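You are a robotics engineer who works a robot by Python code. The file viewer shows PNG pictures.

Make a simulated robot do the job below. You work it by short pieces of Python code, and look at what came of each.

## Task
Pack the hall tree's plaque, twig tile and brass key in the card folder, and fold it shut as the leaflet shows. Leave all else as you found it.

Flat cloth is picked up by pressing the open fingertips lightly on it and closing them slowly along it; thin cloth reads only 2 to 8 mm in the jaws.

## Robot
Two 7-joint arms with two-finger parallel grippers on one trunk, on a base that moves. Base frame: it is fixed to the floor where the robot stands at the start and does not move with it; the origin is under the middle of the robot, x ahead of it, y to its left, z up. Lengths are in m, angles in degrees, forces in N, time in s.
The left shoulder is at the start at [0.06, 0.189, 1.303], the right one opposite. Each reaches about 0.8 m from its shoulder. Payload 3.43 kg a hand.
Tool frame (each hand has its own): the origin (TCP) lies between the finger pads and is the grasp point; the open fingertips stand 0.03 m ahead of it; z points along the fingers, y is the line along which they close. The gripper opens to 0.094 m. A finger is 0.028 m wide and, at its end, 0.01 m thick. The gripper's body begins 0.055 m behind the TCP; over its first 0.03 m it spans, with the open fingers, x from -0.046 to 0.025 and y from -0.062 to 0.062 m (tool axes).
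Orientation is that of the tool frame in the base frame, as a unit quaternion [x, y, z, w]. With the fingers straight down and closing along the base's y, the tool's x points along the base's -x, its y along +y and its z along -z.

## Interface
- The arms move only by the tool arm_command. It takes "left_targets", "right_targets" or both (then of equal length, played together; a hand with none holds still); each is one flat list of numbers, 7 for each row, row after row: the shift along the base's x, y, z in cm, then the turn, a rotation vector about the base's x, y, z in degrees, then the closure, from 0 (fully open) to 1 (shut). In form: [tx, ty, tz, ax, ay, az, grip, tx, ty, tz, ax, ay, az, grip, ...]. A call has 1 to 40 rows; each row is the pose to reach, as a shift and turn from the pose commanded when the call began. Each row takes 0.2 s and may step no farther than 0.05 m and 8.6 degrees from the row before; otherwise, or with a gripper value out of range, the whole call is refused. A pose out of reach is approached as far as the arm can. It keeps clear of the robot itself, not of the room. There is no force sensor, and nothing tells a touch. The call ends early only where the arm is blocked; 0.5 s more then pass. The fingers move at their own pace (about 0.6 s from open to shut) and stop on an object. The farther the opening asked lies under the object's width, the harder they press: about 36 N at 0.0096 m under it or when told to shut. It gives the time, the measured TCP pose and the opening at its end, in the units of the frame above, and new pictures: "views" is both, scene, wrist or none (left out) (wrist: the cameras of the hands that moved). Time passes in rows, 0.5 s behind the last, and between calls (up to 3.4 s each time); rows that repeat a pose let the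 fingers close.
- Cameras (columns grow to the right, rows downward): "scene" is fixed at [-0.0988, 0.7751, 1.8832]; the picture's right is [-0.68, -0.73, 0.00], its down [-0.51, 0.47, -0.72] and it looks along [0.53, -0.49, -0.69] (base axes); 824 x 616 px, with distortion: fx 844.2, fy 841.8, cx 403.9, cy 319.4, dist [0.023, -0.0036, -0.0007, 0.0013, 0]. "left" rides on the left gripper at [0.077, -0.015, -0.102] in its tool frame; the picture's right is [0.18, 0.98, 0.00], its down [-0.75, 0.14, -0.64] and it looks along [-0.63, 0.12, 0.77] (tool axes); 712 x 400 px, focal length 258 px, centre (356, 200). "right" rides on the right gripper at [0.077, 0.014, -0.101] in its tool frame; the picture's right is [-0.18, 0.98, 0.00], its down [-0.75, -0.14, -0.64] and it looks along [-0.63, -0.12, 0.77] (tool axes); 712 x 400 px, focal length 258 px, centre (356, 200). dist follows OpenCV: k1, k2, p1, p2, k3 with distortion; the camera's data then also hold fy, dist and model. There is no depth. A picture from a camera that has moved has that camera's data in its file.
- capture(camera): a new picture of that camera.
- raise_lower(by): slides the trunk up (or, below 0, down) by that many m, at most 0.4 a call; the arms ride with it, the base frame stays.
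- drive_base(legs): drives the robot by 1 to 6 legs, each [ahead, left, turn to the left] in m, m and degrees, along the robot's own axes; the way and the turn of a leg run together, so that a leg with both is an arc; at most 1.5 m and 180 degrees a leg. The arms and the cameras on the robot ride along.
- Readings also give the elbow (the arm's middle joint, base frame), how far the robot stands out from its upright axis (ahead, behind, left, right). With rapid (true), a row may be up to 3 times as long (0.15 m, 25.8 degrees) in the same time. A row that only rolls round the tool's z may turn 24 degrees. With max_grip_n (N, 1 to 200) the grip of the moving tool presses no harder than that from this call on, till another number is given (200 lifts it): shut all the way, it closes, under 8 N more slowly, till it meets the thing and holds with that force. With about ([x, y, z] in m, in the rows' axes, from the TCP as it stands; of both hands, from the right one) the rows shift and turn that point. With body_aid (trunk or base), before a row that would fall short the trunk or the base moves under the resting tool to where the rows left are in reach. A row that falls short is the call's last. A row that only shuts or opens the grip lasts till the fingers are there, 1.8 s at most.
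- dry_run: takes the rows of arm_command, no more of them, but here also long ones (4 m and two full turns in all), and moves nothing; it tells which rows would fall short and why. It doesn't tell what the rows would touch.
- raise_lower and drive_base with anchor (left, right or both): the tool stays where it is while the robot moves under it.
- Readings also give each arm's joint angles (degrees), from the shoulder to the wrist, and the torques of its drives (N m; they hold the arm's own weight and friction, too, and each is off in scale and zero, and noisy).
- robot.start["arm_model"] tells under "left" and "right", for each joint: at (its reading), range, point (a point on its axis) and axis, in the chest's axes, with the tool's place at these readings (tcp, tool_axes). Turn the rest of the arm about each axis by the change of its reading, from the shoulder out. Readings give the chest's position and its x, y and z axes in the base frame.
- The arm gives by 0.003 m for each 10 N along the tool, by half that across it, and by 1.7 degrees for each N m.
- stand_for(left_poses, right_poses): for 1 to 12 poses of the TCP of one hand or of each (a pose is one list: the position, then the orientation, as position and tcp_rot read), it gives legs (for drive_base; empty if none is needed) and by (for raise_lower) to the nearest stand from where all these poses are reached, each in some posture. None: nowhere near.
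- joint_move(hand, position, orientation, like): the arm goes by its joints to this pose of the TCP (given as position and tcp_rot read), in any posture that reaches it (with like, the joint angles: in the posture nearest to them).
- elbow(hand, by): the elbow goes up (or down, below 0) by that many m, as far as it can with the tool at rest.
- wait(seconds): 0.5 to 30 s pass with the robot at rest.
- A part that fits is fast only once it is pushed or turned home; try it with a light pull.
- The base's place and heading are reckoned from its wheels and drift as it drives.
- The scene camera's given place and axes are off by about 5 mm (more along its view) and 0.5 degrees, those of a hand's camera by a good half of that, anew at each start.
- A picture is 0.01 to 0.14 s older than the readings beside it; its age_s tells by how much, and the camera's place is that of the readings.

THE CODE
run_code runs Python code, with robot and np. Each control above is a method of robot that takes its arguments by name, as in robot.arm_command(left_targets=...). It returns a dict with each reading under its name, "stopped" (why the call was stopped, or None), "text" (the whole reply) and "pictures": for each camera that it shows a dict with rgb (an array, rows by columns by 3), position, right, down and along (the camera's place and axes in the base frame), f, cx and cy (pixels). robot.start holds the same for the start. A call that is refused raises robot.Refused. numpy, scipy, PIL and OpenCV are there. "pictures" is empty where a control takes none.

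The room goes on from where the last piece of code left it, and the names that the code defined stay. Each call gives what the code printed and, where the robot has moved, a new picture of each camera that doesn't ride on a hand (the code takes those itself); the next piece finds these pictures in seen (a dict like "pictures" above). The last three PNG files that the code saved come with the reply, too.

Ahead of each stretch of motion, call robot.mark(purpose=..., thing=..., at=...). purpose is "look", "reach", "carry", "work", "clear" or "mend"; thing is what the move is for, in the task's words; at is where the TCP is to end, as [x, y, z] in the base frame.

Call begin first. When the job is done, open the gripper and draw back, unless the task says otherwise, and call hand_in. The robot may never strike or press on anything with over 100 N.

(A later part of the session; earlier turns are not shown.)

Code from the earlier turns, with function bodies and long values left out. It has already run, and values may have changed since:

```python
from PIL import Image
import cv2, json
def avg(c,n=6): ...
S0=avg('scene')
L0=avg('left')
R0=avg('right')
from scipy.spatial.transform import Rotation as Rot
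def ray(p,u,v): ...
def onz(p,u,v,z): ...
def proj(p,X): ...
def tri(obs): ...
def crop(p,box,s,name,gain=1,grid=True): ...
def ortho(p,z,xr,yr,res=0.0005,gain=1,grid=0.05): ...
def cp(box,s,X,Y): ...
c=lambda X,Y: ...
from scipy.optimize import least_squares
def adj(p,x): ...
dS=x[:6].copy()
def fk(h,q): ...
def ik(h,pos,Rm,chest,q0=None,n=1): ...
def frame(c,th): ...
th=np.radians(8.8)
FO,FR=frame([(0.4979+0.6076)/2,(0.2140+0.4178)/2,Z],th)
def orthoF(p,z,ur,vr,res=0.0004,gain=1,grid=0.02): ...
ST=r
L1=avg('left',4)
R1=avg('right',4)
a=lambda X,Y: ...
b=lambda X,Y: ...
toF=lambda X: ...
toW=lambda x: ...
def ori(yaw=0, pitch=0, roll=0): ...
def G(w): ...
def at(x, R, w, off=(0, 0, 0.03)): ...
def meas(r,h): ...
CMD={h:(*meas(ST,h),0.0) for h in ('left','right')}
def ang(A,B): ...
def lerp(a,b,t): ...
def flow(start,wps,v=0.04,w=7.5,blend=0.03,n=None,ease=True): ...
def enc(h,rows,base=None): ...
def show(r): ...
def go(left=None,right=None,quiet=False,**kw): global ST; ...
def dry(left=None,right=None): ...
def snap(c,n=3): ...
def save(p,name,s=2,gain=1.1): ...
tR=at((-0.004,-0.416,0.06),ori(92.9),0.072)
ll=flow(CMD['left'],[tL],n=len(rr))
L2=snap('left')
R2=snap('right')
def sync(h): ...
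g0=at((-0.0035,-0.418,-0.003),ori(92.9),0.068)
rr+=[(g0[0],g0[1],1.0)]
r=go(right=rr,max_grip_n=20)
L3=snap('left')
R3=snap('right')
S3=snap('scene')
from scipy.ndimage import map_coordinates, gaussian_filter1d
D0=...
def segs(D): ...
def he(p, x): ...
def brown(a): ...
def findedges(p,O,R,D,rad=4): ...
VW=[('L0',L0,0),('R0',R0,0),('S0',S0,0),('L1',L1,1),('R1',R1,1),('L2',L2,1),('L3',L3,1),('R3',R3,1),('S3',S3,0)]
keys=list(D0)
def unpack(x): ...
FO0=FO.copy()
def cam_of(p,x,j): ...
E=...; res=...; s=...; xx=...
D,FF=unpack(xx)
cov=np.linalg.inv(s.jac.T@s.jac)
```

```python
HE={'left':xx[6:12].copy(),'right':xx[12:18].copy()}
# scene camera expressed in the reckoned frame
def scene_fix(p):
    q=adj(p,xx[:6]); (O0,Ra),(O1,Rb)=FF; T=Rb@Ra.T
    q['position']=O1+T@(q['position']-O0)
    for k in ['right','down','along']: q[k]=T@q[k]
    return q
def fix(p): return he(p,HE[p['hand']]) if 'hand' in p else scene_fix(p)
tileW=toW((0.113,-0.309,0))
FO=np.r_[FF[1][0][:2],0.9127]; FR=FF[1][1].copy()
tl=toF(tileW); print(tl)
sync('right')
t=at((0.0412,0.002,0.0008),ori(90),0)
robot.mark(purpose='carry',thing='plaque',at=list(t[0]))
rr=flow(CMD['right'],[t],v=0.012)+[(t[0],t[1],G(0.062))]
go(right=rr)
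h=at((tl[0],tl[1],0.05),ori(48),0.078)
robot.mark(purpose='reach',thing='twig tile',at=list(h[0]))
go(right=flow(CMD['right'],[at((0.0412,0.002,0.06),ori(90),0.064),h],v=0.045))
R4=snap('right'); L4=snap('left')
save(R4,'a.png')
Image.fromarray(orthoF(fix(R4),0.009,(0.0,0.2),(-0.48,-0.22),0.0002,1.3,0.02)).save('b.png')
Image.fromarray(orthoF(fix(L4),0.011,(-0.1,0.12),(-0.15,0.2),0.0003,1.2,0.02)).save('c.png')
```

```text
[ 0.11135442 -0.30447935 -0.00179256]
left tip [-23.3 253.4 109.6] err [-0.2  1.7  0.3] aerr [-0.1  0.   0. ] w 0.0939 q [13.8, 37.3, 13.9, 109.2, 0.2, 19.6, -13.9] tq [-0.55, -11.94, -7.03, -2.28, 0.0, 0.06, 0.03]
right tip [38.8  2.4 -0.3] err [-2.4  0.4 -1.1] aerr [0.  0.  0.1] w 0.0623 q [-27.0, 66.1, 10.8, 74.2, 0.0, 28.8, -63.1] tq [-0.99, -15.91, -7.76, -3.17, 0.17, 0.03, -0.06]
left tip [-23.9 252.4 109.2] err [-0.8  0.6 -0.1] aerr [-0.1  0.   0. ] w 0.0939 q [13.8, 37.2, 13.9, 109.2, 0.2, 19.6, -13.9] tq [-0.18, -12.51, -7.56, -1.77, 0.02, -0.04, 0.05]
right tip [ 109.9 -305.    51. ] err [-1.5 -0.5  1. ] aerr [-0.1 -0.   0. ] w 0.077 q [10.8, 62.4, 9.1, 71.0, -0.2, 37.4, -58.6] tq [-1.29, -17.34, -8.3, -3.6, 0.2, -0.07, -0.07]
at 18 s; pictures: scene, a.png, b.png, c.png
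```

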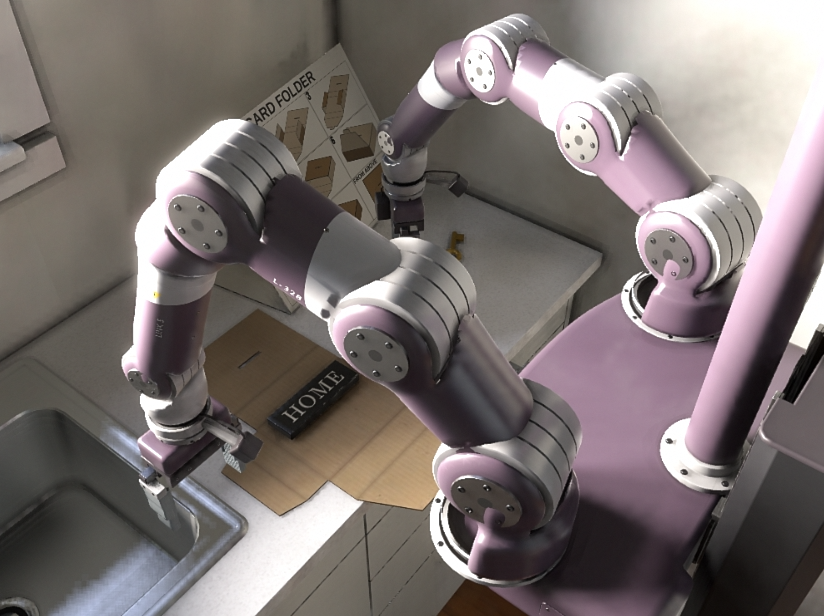

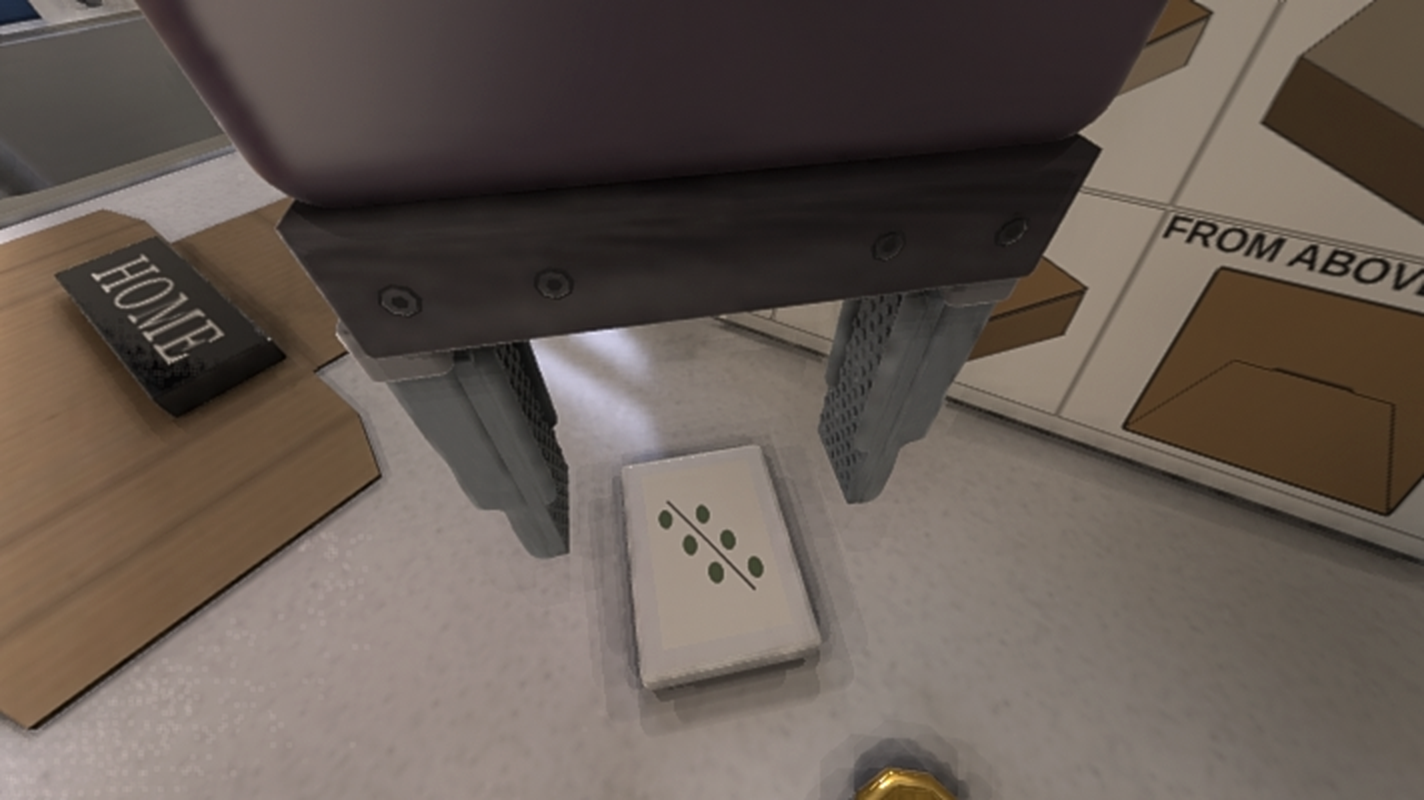

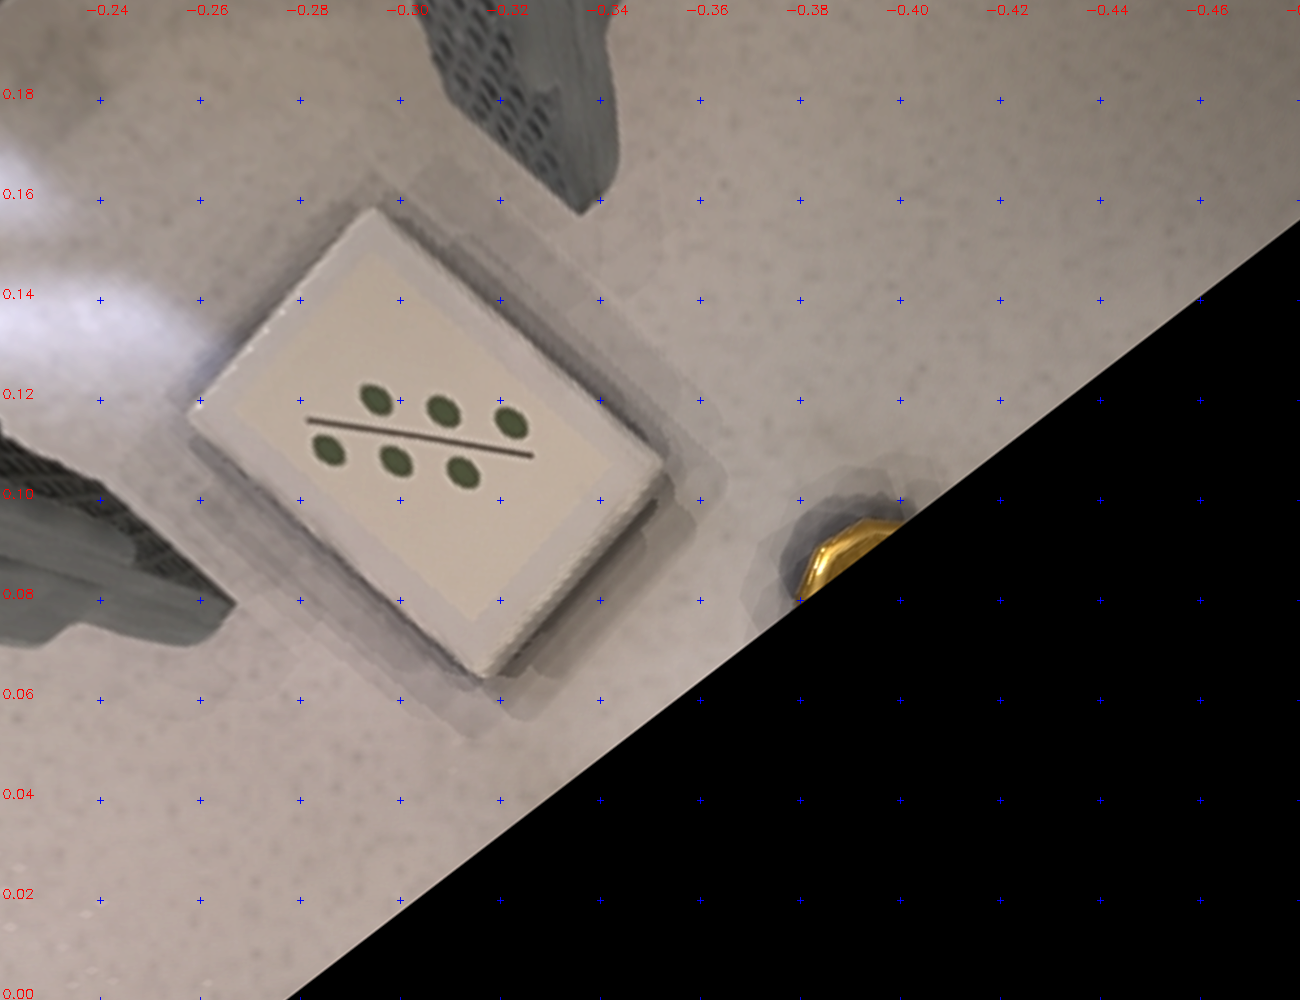

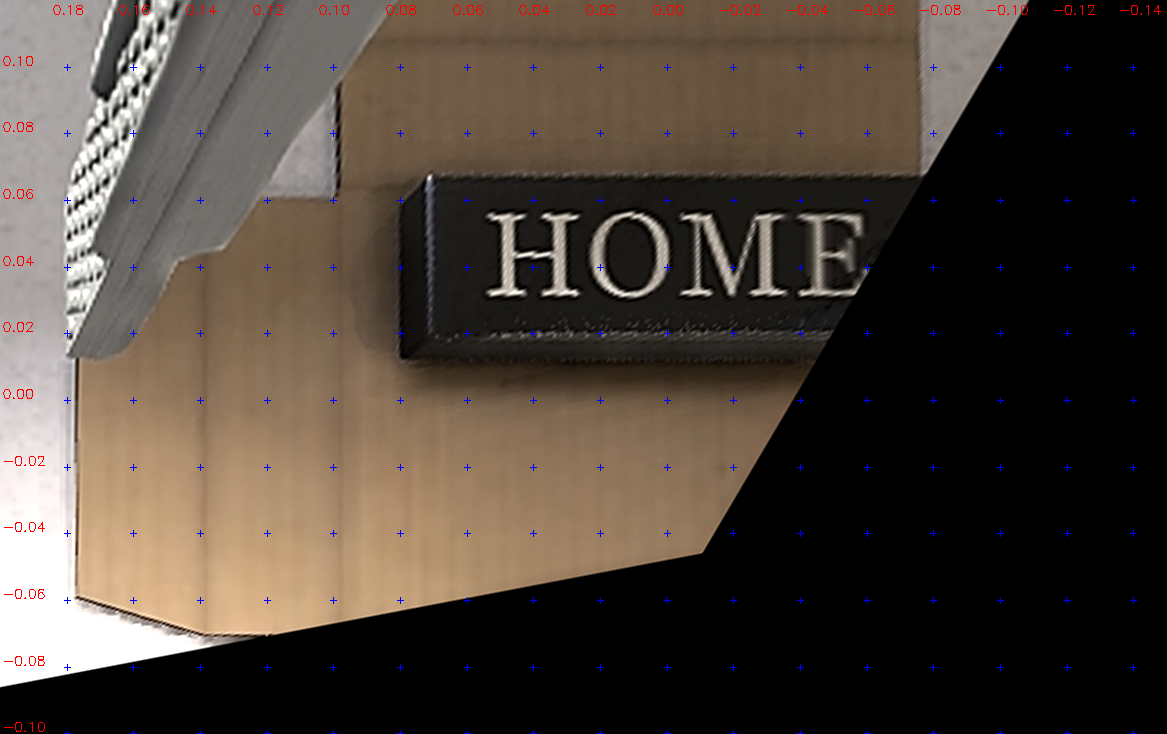

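```python
def shiftcmd(h,d): CMD[h]=(CMD[h][0]+FR@np.array(d)/1000,CMD[h][1],CMD[h][2])
shiftcmd('right',(-1.6,-0.2,0))
g0=at((0.1112,-0.3061,0.001),ori(48.6),0.076)
robot.mark(purpose='reach',thing='twig tile',at=list(g0[0]))
r=go(right=flow(CMD['right'],[g0],v=0.022)+[(g0[0],g0[1],1.0)],max_grip_n=20)
if 0.05<r['right_width']<0.062:
    t=at((-0.0265,0.046,0.025),ori(0),0)
    robot.mark(purpose='carry',thing='twig tile',at=list(t[0]))
    go(right=flow(CMD['right'],[at((0.105,-0.30,0.055),ori(46),0),at((-0.0265,0.035,0.055),ori(0),0),t],v=0.045))
R5=snap('right'); L5=snap('left')
save(R5,'a.png')
Image.fromarray(orthoF(fix(R5),0.0,(-0.12,0.12),(-0.15,0.2),0.0003,1.2,0.02)).save('b.png')
Image.fromarray(orthoF(fix(R5),0.025-0.003+0.012,(-0.12,0.12),(-0.15,0.2),0.0003,1.2,0.02)).save('c.png')
```

```text
left tip [-23.9 252.4 109.2] err [-0.8  0.5 -0.1] aerr [0. 0. 0.] w 0.0939 q [13.8, 37.2, 13.9, 109.2, 0.2, 19.6, -13.9] tq [-0.29, -12.37, -7.37, -1.68, 0.0, 0.02, 0.05]
right tip [ 112.  -304.9    0.6] err [ 0.7  1.1 -0.4] aerr [ 0.2 -0.2 -0.2] w 0.0572 q [11.0, 70.4, 9.3, 65.0, 0.3, 35.2, -59.6] tq [-1.46, -17.52, -8.07, -3.38, 0.27, -0.01, -0.1]
left tip [-23.6 252.4 108.9] err [-0.5  0.6 -0.4] aerr [-0.1  0.   0. ] w 0.0939 q [13.7, 37.3, 13.9, 109.2, 0.1, 19.7, -13.8] tq [-0.46, -12.83, -7.46, -1.84, 0.01, -0.03, -0.01]
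right tip [-27.3  44.6  25.4] err [-0.8 -1.3  0.4] aerr [-0.1 -0.1  0. ] w 0.0572 q [-36.1, 54.4, 18.8, 82.7, -0.1, 24.0, 36.3] tq [-1.24, -15.1, -7.9, -3.14, 0.15, 0.04, -0.05]
at 24 s; pictures: scene, a.png, b.png, c.png
```

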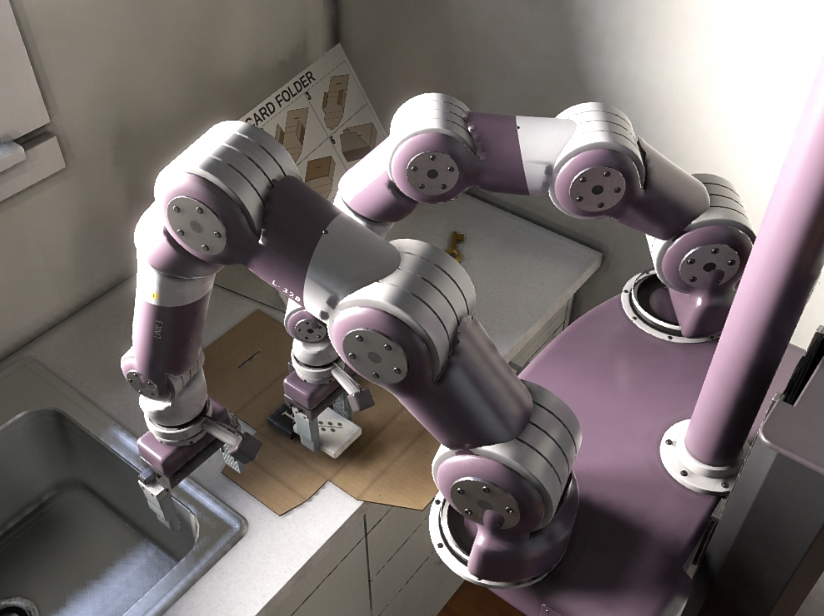

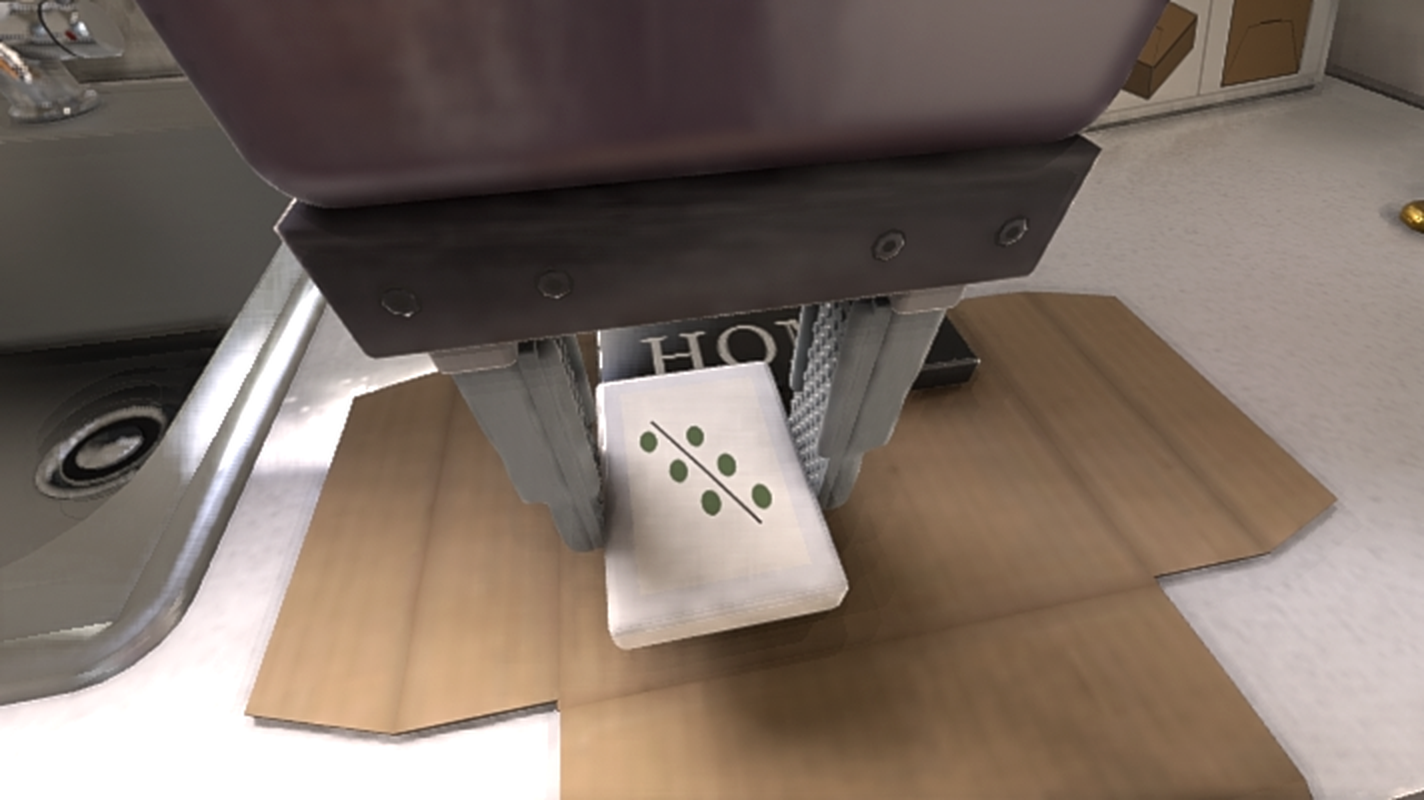

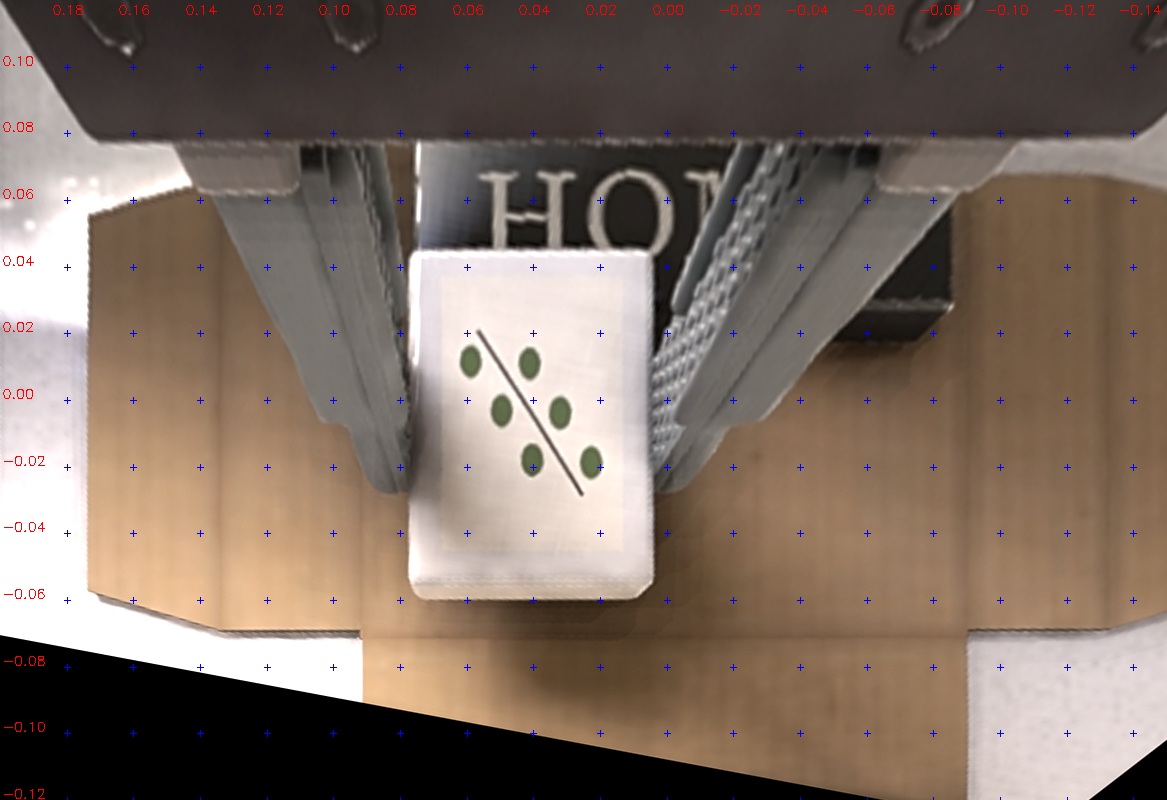

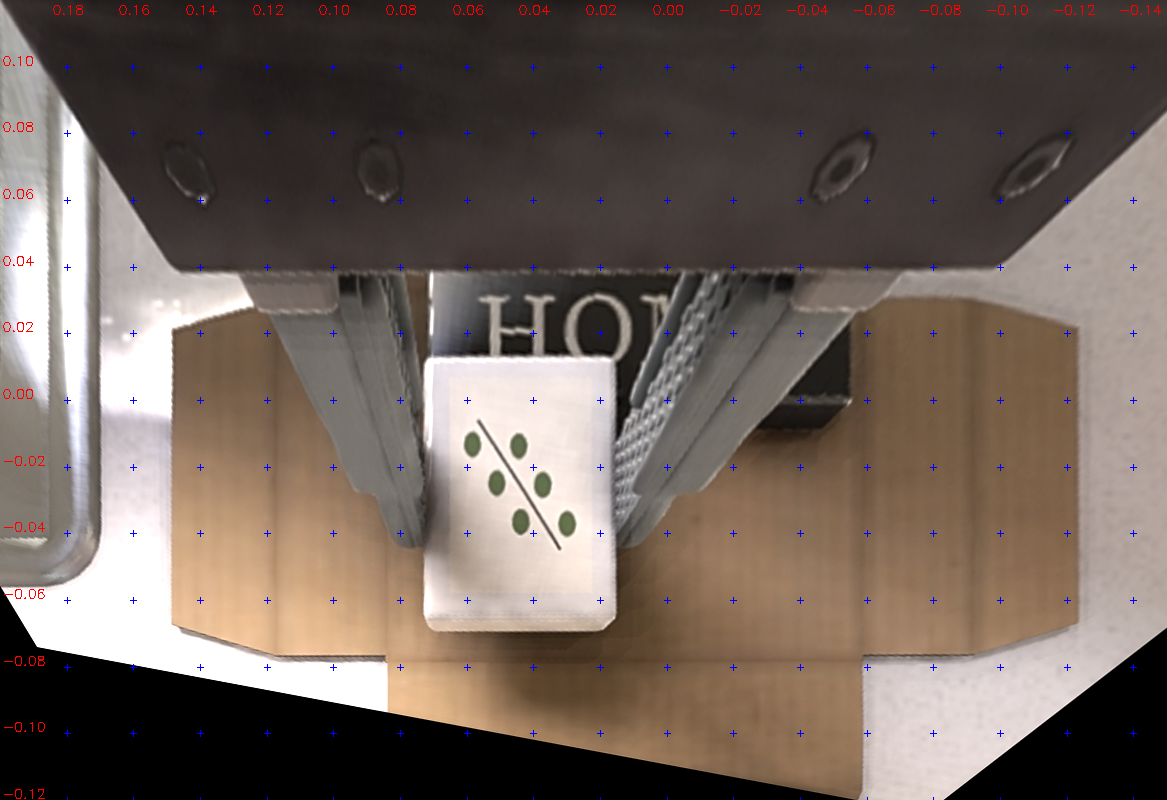

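```python
t=at((-0.0268,0.0465,0.0031),ori(0),0)
robot.mark(purpose='carry',thing='twig tile',at=list(t[0]))
go(right=flow(CMD['right'],[t],v=0.011)+[(t[0],t[1],G(0.070))])
kd=np.array([np.cos(np.radians(-57)),np.sin(np.radians(-57))])
kc=np.array([0.0757,-0.399])+kd*0.006
h=at((*kc,0.045),ori(-57),0.058)
robot.mark(purpose='reach',thing='brass key',at=list(h[0]))
go(right=flow(CMD['right'],[at((-0.0268,0.0465,0.06),ori(0),0.07),h],v=0.048))
R6=snap('right'); L6=snap('left')
save(R6,'a.png')
Image.fromarray(orthoF(fix(R6),0.003,(0.0,0.16),(-0.50,-0.32),0.0002,1.3,0.02)).save('b.png')
save(L6,'c.png')
```

```text
left tip [-23.5 252.4 108.9] err [-0.4  0.6 -0.4] aerr [-0.1  0.   0. ] w 0.0939 q [13.7, 37.3, 13.9, 109.1, 0.1, 19.7, -13.8] tq [-0.41, -12.1, -7.36, -1.56, 0.05, -0.07, 0.06]
right tip [-25.6  46.1   4.1] err [ 1.1 -0.4  1. ] aerr [-0.  -0.2  0.1] w 0.0702 q [-36.2, 58.2, 19.0, 79.8, -0.2, 22.8, 36.4] tq [-1.31, -15.89, -7.39, -2.47, 0.21, -0.08, -0.06]
left tip [-23.5 252.8 111.4] err [-0.5  1.   2.1] aerr [0. 0. 0.] w 0.0939 q [13.8, 37.2, 13.9, 109.2, 0.2, 19.6, -13.9] tq [-0.45, -12.38, -7.48, -1.98, 0.01, -0.03, 0.03]
right tip [  80.2 -404.1   44.4] err [ 1.2  0.1 -0.6] aerr [-0.2 -0.  -0.2] w 0.0586 q [22.8, 61.5, 13.1, 67.8, -0.1, 37.3, 34.4] tq [-1.29, -17.22, -8.46, -3.71, 0.21, -0.08, -0.06]
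at 29 s; pictures: scene, a.png, b.png, c.png
```

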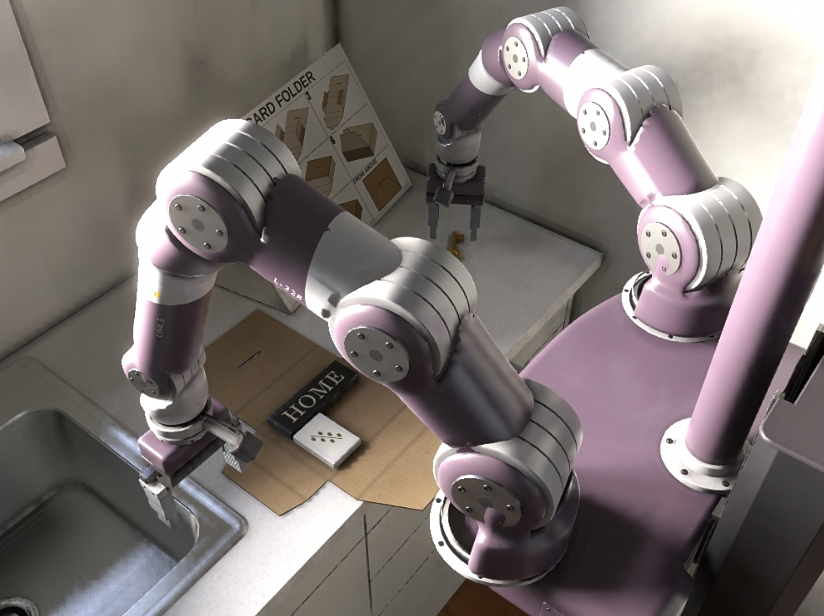

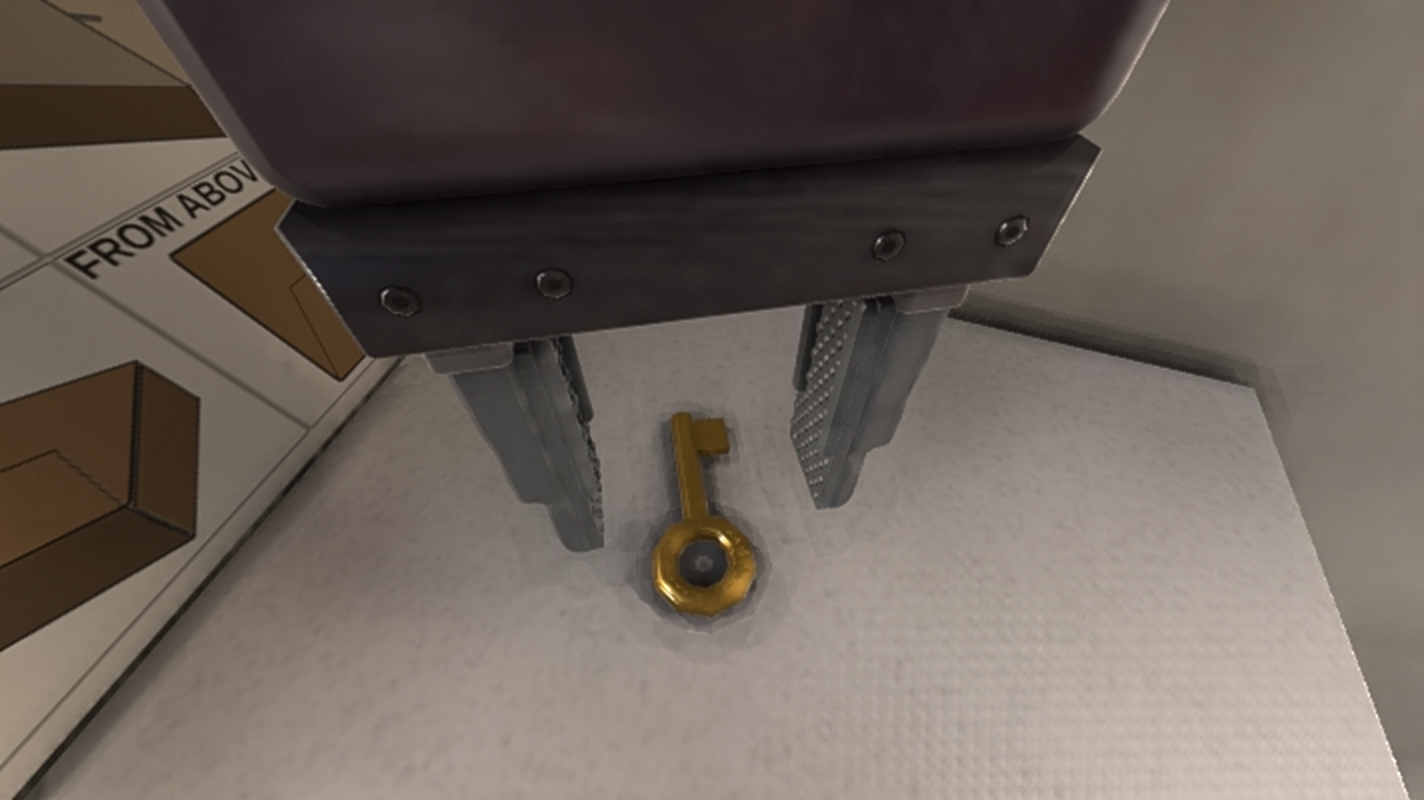

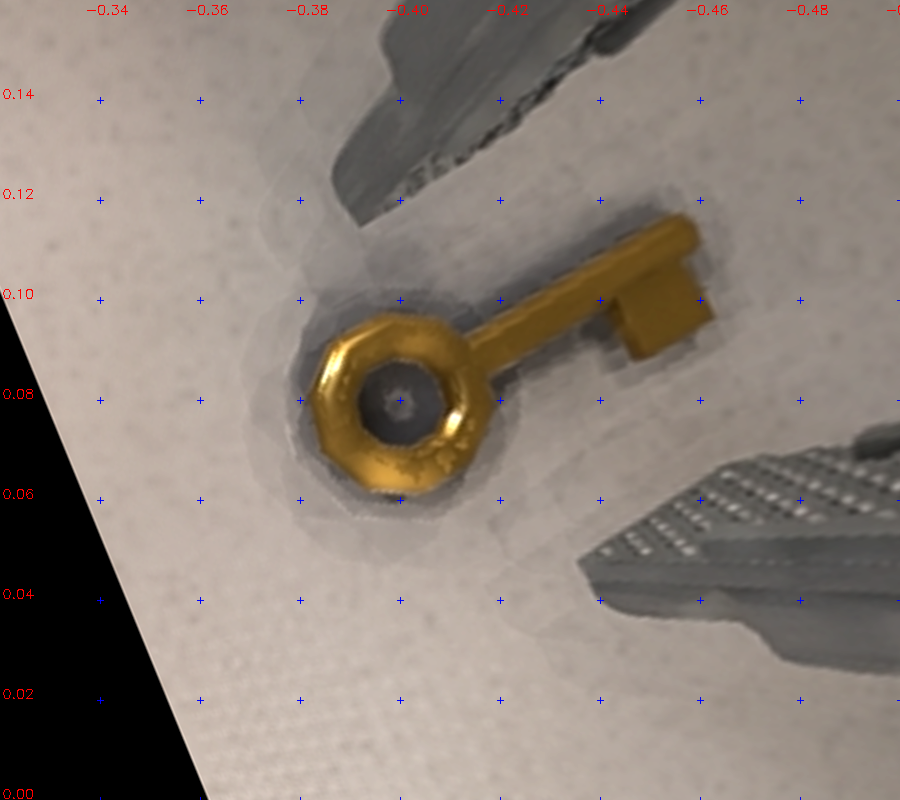

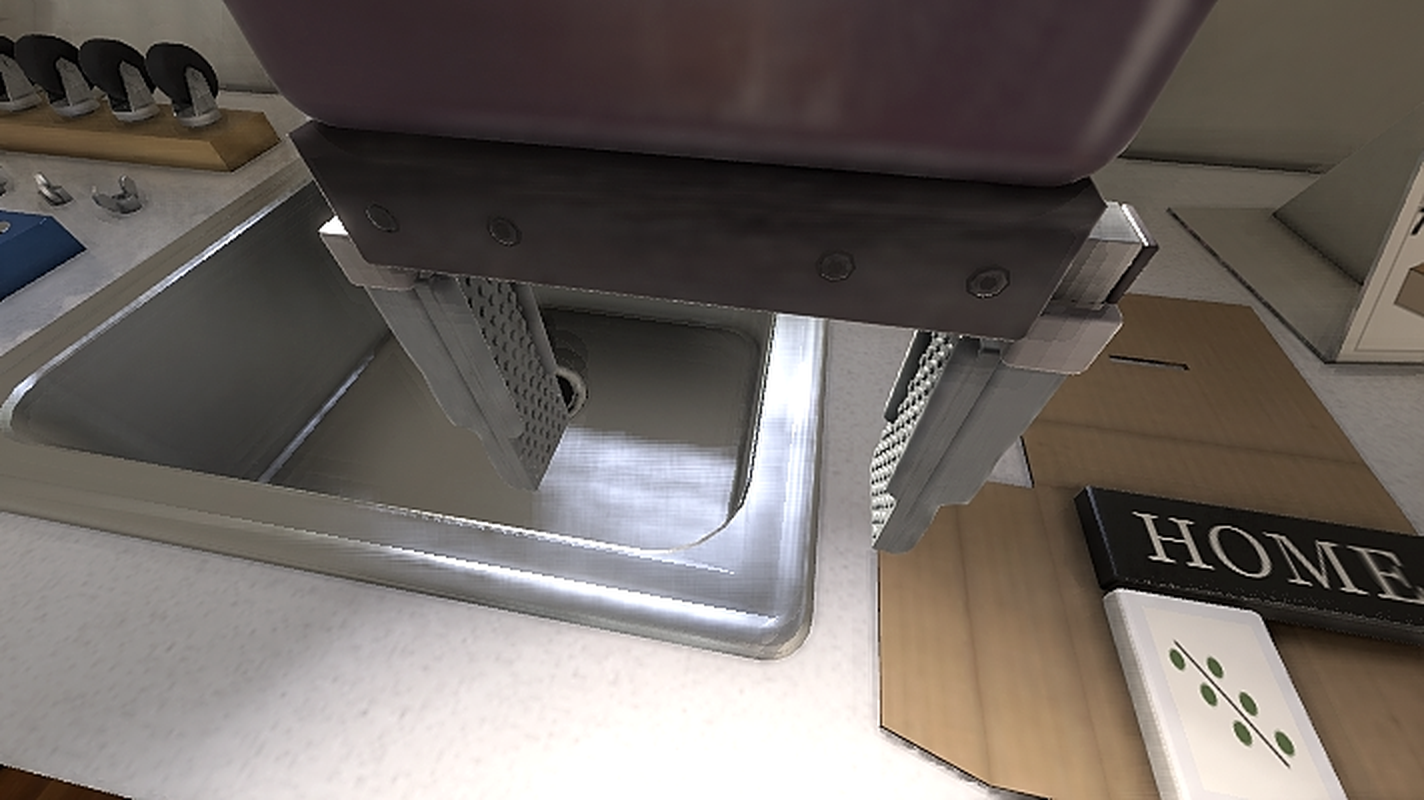

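```python
kd=np.array([np.cos(np.radians(-59)),np.sin(np.radians(-59))])
kc=np.array([0.0785,-0.4003])+kd*0.005
g0=at((*kc,-0.0003),ori(-59),0.056)
robot.mark(purpose='reach',thing='brass key',at=list(g0[0]))
r=go(right=flow(CMD['right'],[g0],v=0.02)+[(g0[0],g0[1],1.0)],max_grip_n=20)
if 0.028<r['right_width']<0.04:
    t=at((-0.026,-0.011,0.022),ori(-90),0)
    robot.mark(purpose='carry',thing='brass key',at=list(t[0]))
    go(right=flow(CMD['right'],[at((*kc,0.05),ori(-59),0),at((-0.024,-0.025,0.05),ori(-90),0),t],v=0.045))
R7=snap('right'); L7=snap('left')
save(R7,'a.png'); save(L7,'b.png')
```

```text
left tip [-23.6 252.8 111.4] err [-0.6  1.   2.1] aerr [0. 0. 0.] w 0.0939 q [13.8, 37.2, 13.9, 109.2, 0.2, 19.6, -13.9] tq [-0.33, -12.65, -7.62, -1.52, 0.02, -0.02, 0.02]
right tip [  82.3 -404.9    0.9] err [ 1.2 -0.2  1.2] aerr [-0.1  0.1  0.1] w 0.0361 q [22.7, 69.1, 12.8, 62.1, -0.2, 35.9, 36.5] tq [-1.64, -16.84, -8.53, -3.95, 0.17, 0.01, -0.06]
left tip [-23.3 253.  109.4] err [-0.2  1.2  0.1] aerr [-0.1  0.   0. ] w 0.0939 q [13.8, 36.1, 16.7, 107.4, 0.1, 19.8, -13.9] tq [-0.67, -12.59, -7.65, -1.55, 0.01, -0.07, 0.04]
right tip [-27.2 -12.3  22.4] err [-1.1 -1.2  0.4] aerr [-0.1  0.2 -0.2] w 0.0358 q [-29.6, 51.5, 21.4, 88.7, 0.0, 18.4, 119.8] tq [-1.13, -15.28, -7.33, -2.31, 0.15, -0.05, -0.05]
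at 35 s; pictures: scene, a.png, b.png
```

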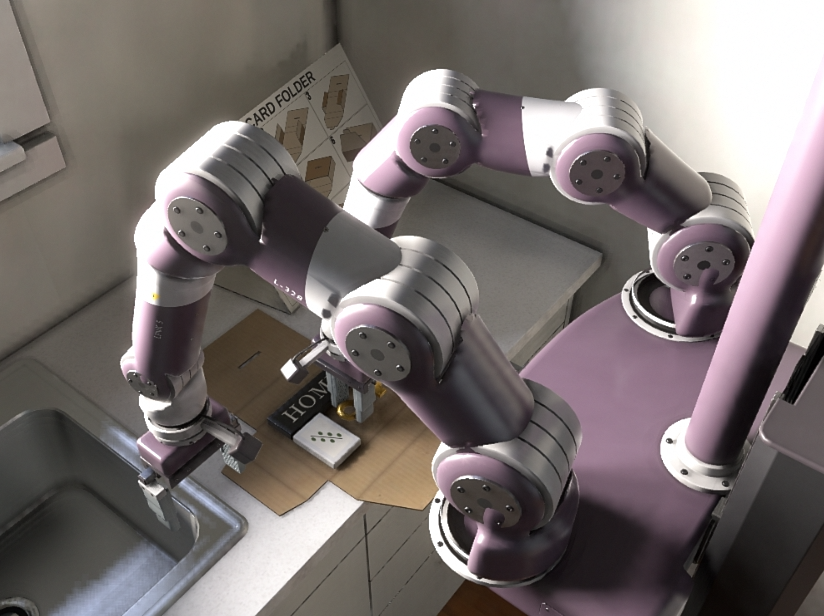

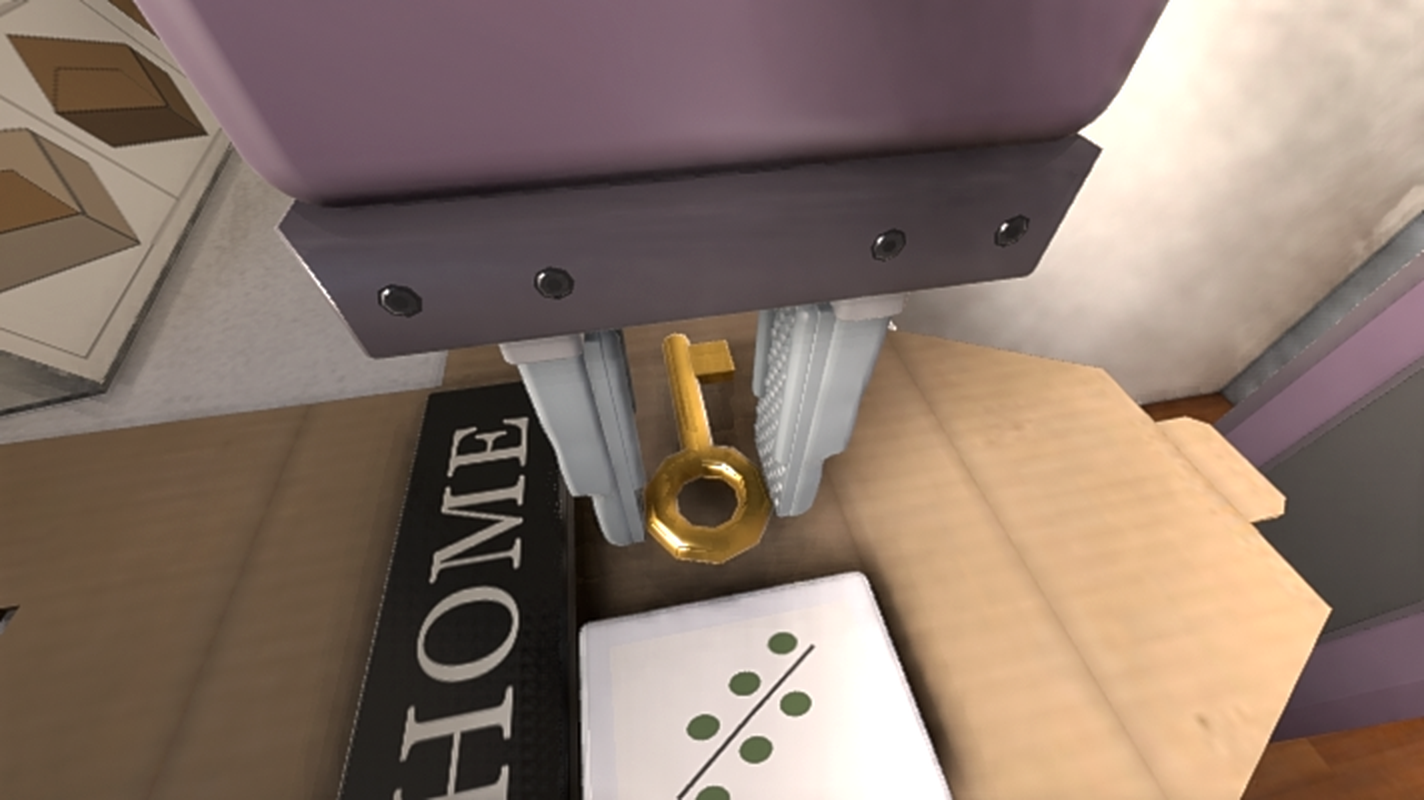

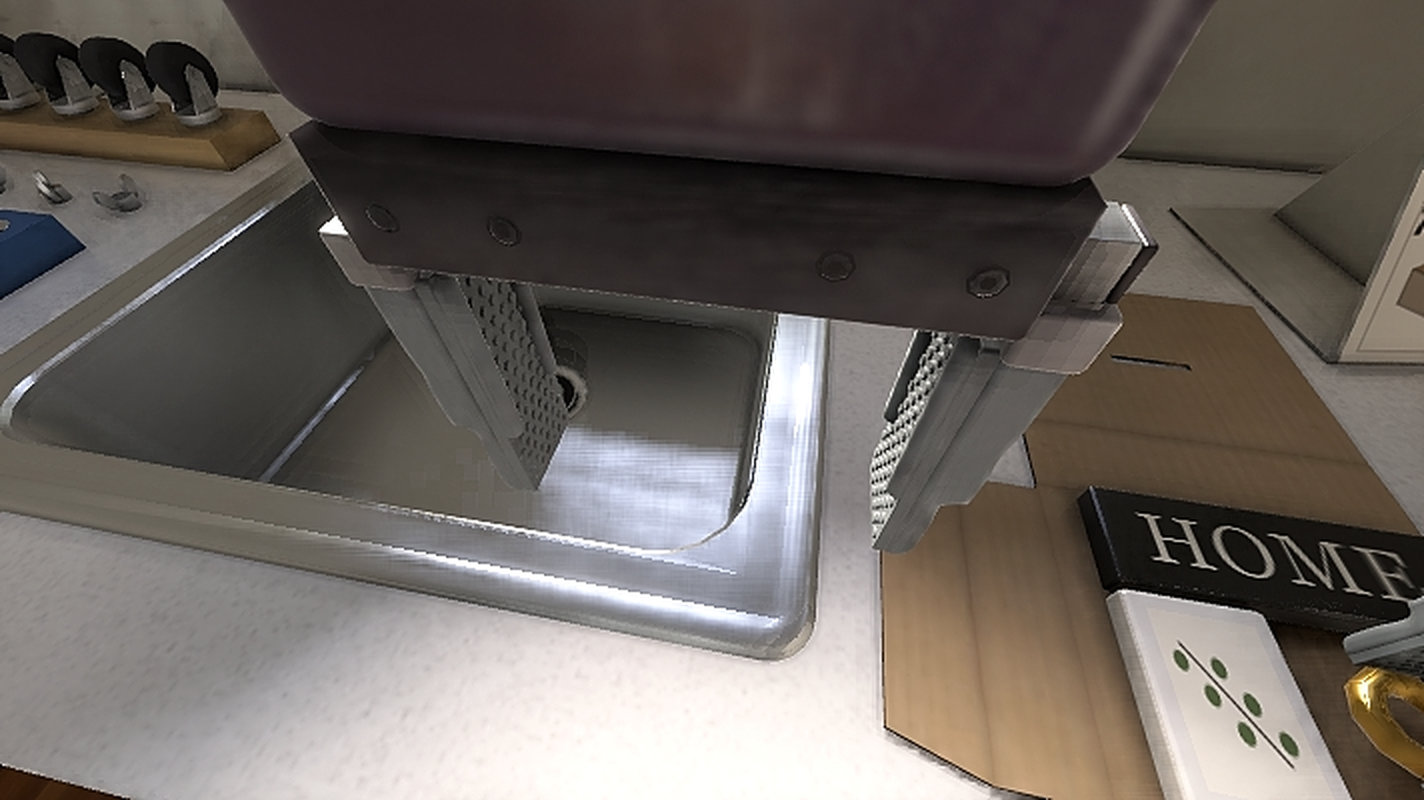

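```python
t=at((-0.026,-0.0105,0.0026),ori(-90),0)
robot.mark(purpose='carry',thing='brass key',at=list(t[0]))
go(right=flow(CMD['right'],[t],v=0.011)+[(t[0],t[1],G(0.046))])
SG={'left':1,'right':-1}
def side(h,v,z,roll,w=0.06,u=0.0):
    s=SG[h]; return at((u,s*v,z),ori(0,0,-s*roll),w,off=(0,s*w/2,0.03))
tR=side('right',0.181,0.012,3); tL=side('left',0.181,0.012,3)
rr=flow(CMD['right'],[at((-0.026,-0.0105,0.055),ori(-90),0.047),side('right',0.181,0.05,3),tR],v=0.04,w=8)
ll=flow(CMD['left'],[side('left',0.183,0.06,3),tL],n=len(rr))
robot.mark(purpose='reach',thing='side flaps of the card folder',at=list(tR[0]))
go(ll,rr,max_grip_n=200)
R8=snap('right'); L8=snap('left')
def overlay(p,lines,name,s=2,box=None,gain=1.1,pts=()):
    q=fix(p); a=np.clip(p['rgb'].astype(float)*gain,0,255).astype(np.uint8)
    x0,y0,x1,y1=box or (0,0,a.shape[1],a.shape[0]); a=cv2.resize(a[y0:y1,x0:x1],None,fx=s,fy=s,interpolation=cv2.INTER_CUBIC)
    T=lambda X:((proj(q,np.array(X))-[x0,y0]+.5)*s-.5)
    for L in lines:
        W=np.array([toW(x) for x in L])
        if ((W-q['position'])@q['along']).min()<0.01: continue
        cv2.polylines(a,[np.round(T(W)*8).astype(np.int32)],False,(0,255,255),1,cv2.LINE_AA,3)
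    for X in pts:
        u=T([X])[0]; cv2.circle(a,(int(round(u[0])),int(round(u[1]))),2,(255,0,0),-1)
    im=Image.fromarray(a)
    if 'hand' in p: im=im.rotate(180)
    im.save(name)
def tips(p):
    P,R=p['tcp']; return [P+R@[x,y*p['w']/2,0.03] for x in(-0.014,0.014) for y in(-1,1)]
flat=[[(*a,0),(*b,0)] for a,b,_,_ in segs(D)]
overlay(R8,flat,'a.png',4,(180,40,560,260),pts=tips(R8)); overlay(L8,flat,'b.png',4,(150,40,530,260),pts=tips(L8))
```

```text
left tip [-23.5 253.1 109.4] err [-0.4  1.3  0.1] aerr [-0.1  0.   0. ] w 0.0939 q [13.8, 36.1, 16.7, 107.4, 0.1, 19.8, -13.9] tq [-0.38, -12.02, -7.57, -2.03, 0.05, 0.0, 0.05]
right tip [-24.6 -10.2   2.6] err [1.6 0.4 0. ] aerr [-0.2  0.3 -0.2] w 0.0461 q [-29.7, 55.0, 21.6, 86.1, -0.1, 17.5, 120.0] tq [-1.15, -15.12, -7.06, -2.19, 0.22, -0.13, -0.09]
left tip [  0.7 151.9  14.8] err [0.7 0.8 1.3] aerr [ 0.1 -0.   0. ] w 0.06 q [-0.5, 51.4, 20.7, 95.5, 13.2, 12.6, -12.7] tq [-0.38, -13.58, -7.56, -1.38, -0.02, 0.06, 0.1]
right tip [   0.7 -150.4   14.3] err [0.6 0.8 0.8] aerr [-0.2 -0.1 -0.1] w 0.0594 q [-7.5, 47.5, 28.9, 89.0, 11.2, 14.4, -3.1] tq [-1.33, -13.29, -7.06, -2.32, 0.17, -0.04, -0.05]
at 40 s; pictures: scene, a.png, b.png
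```

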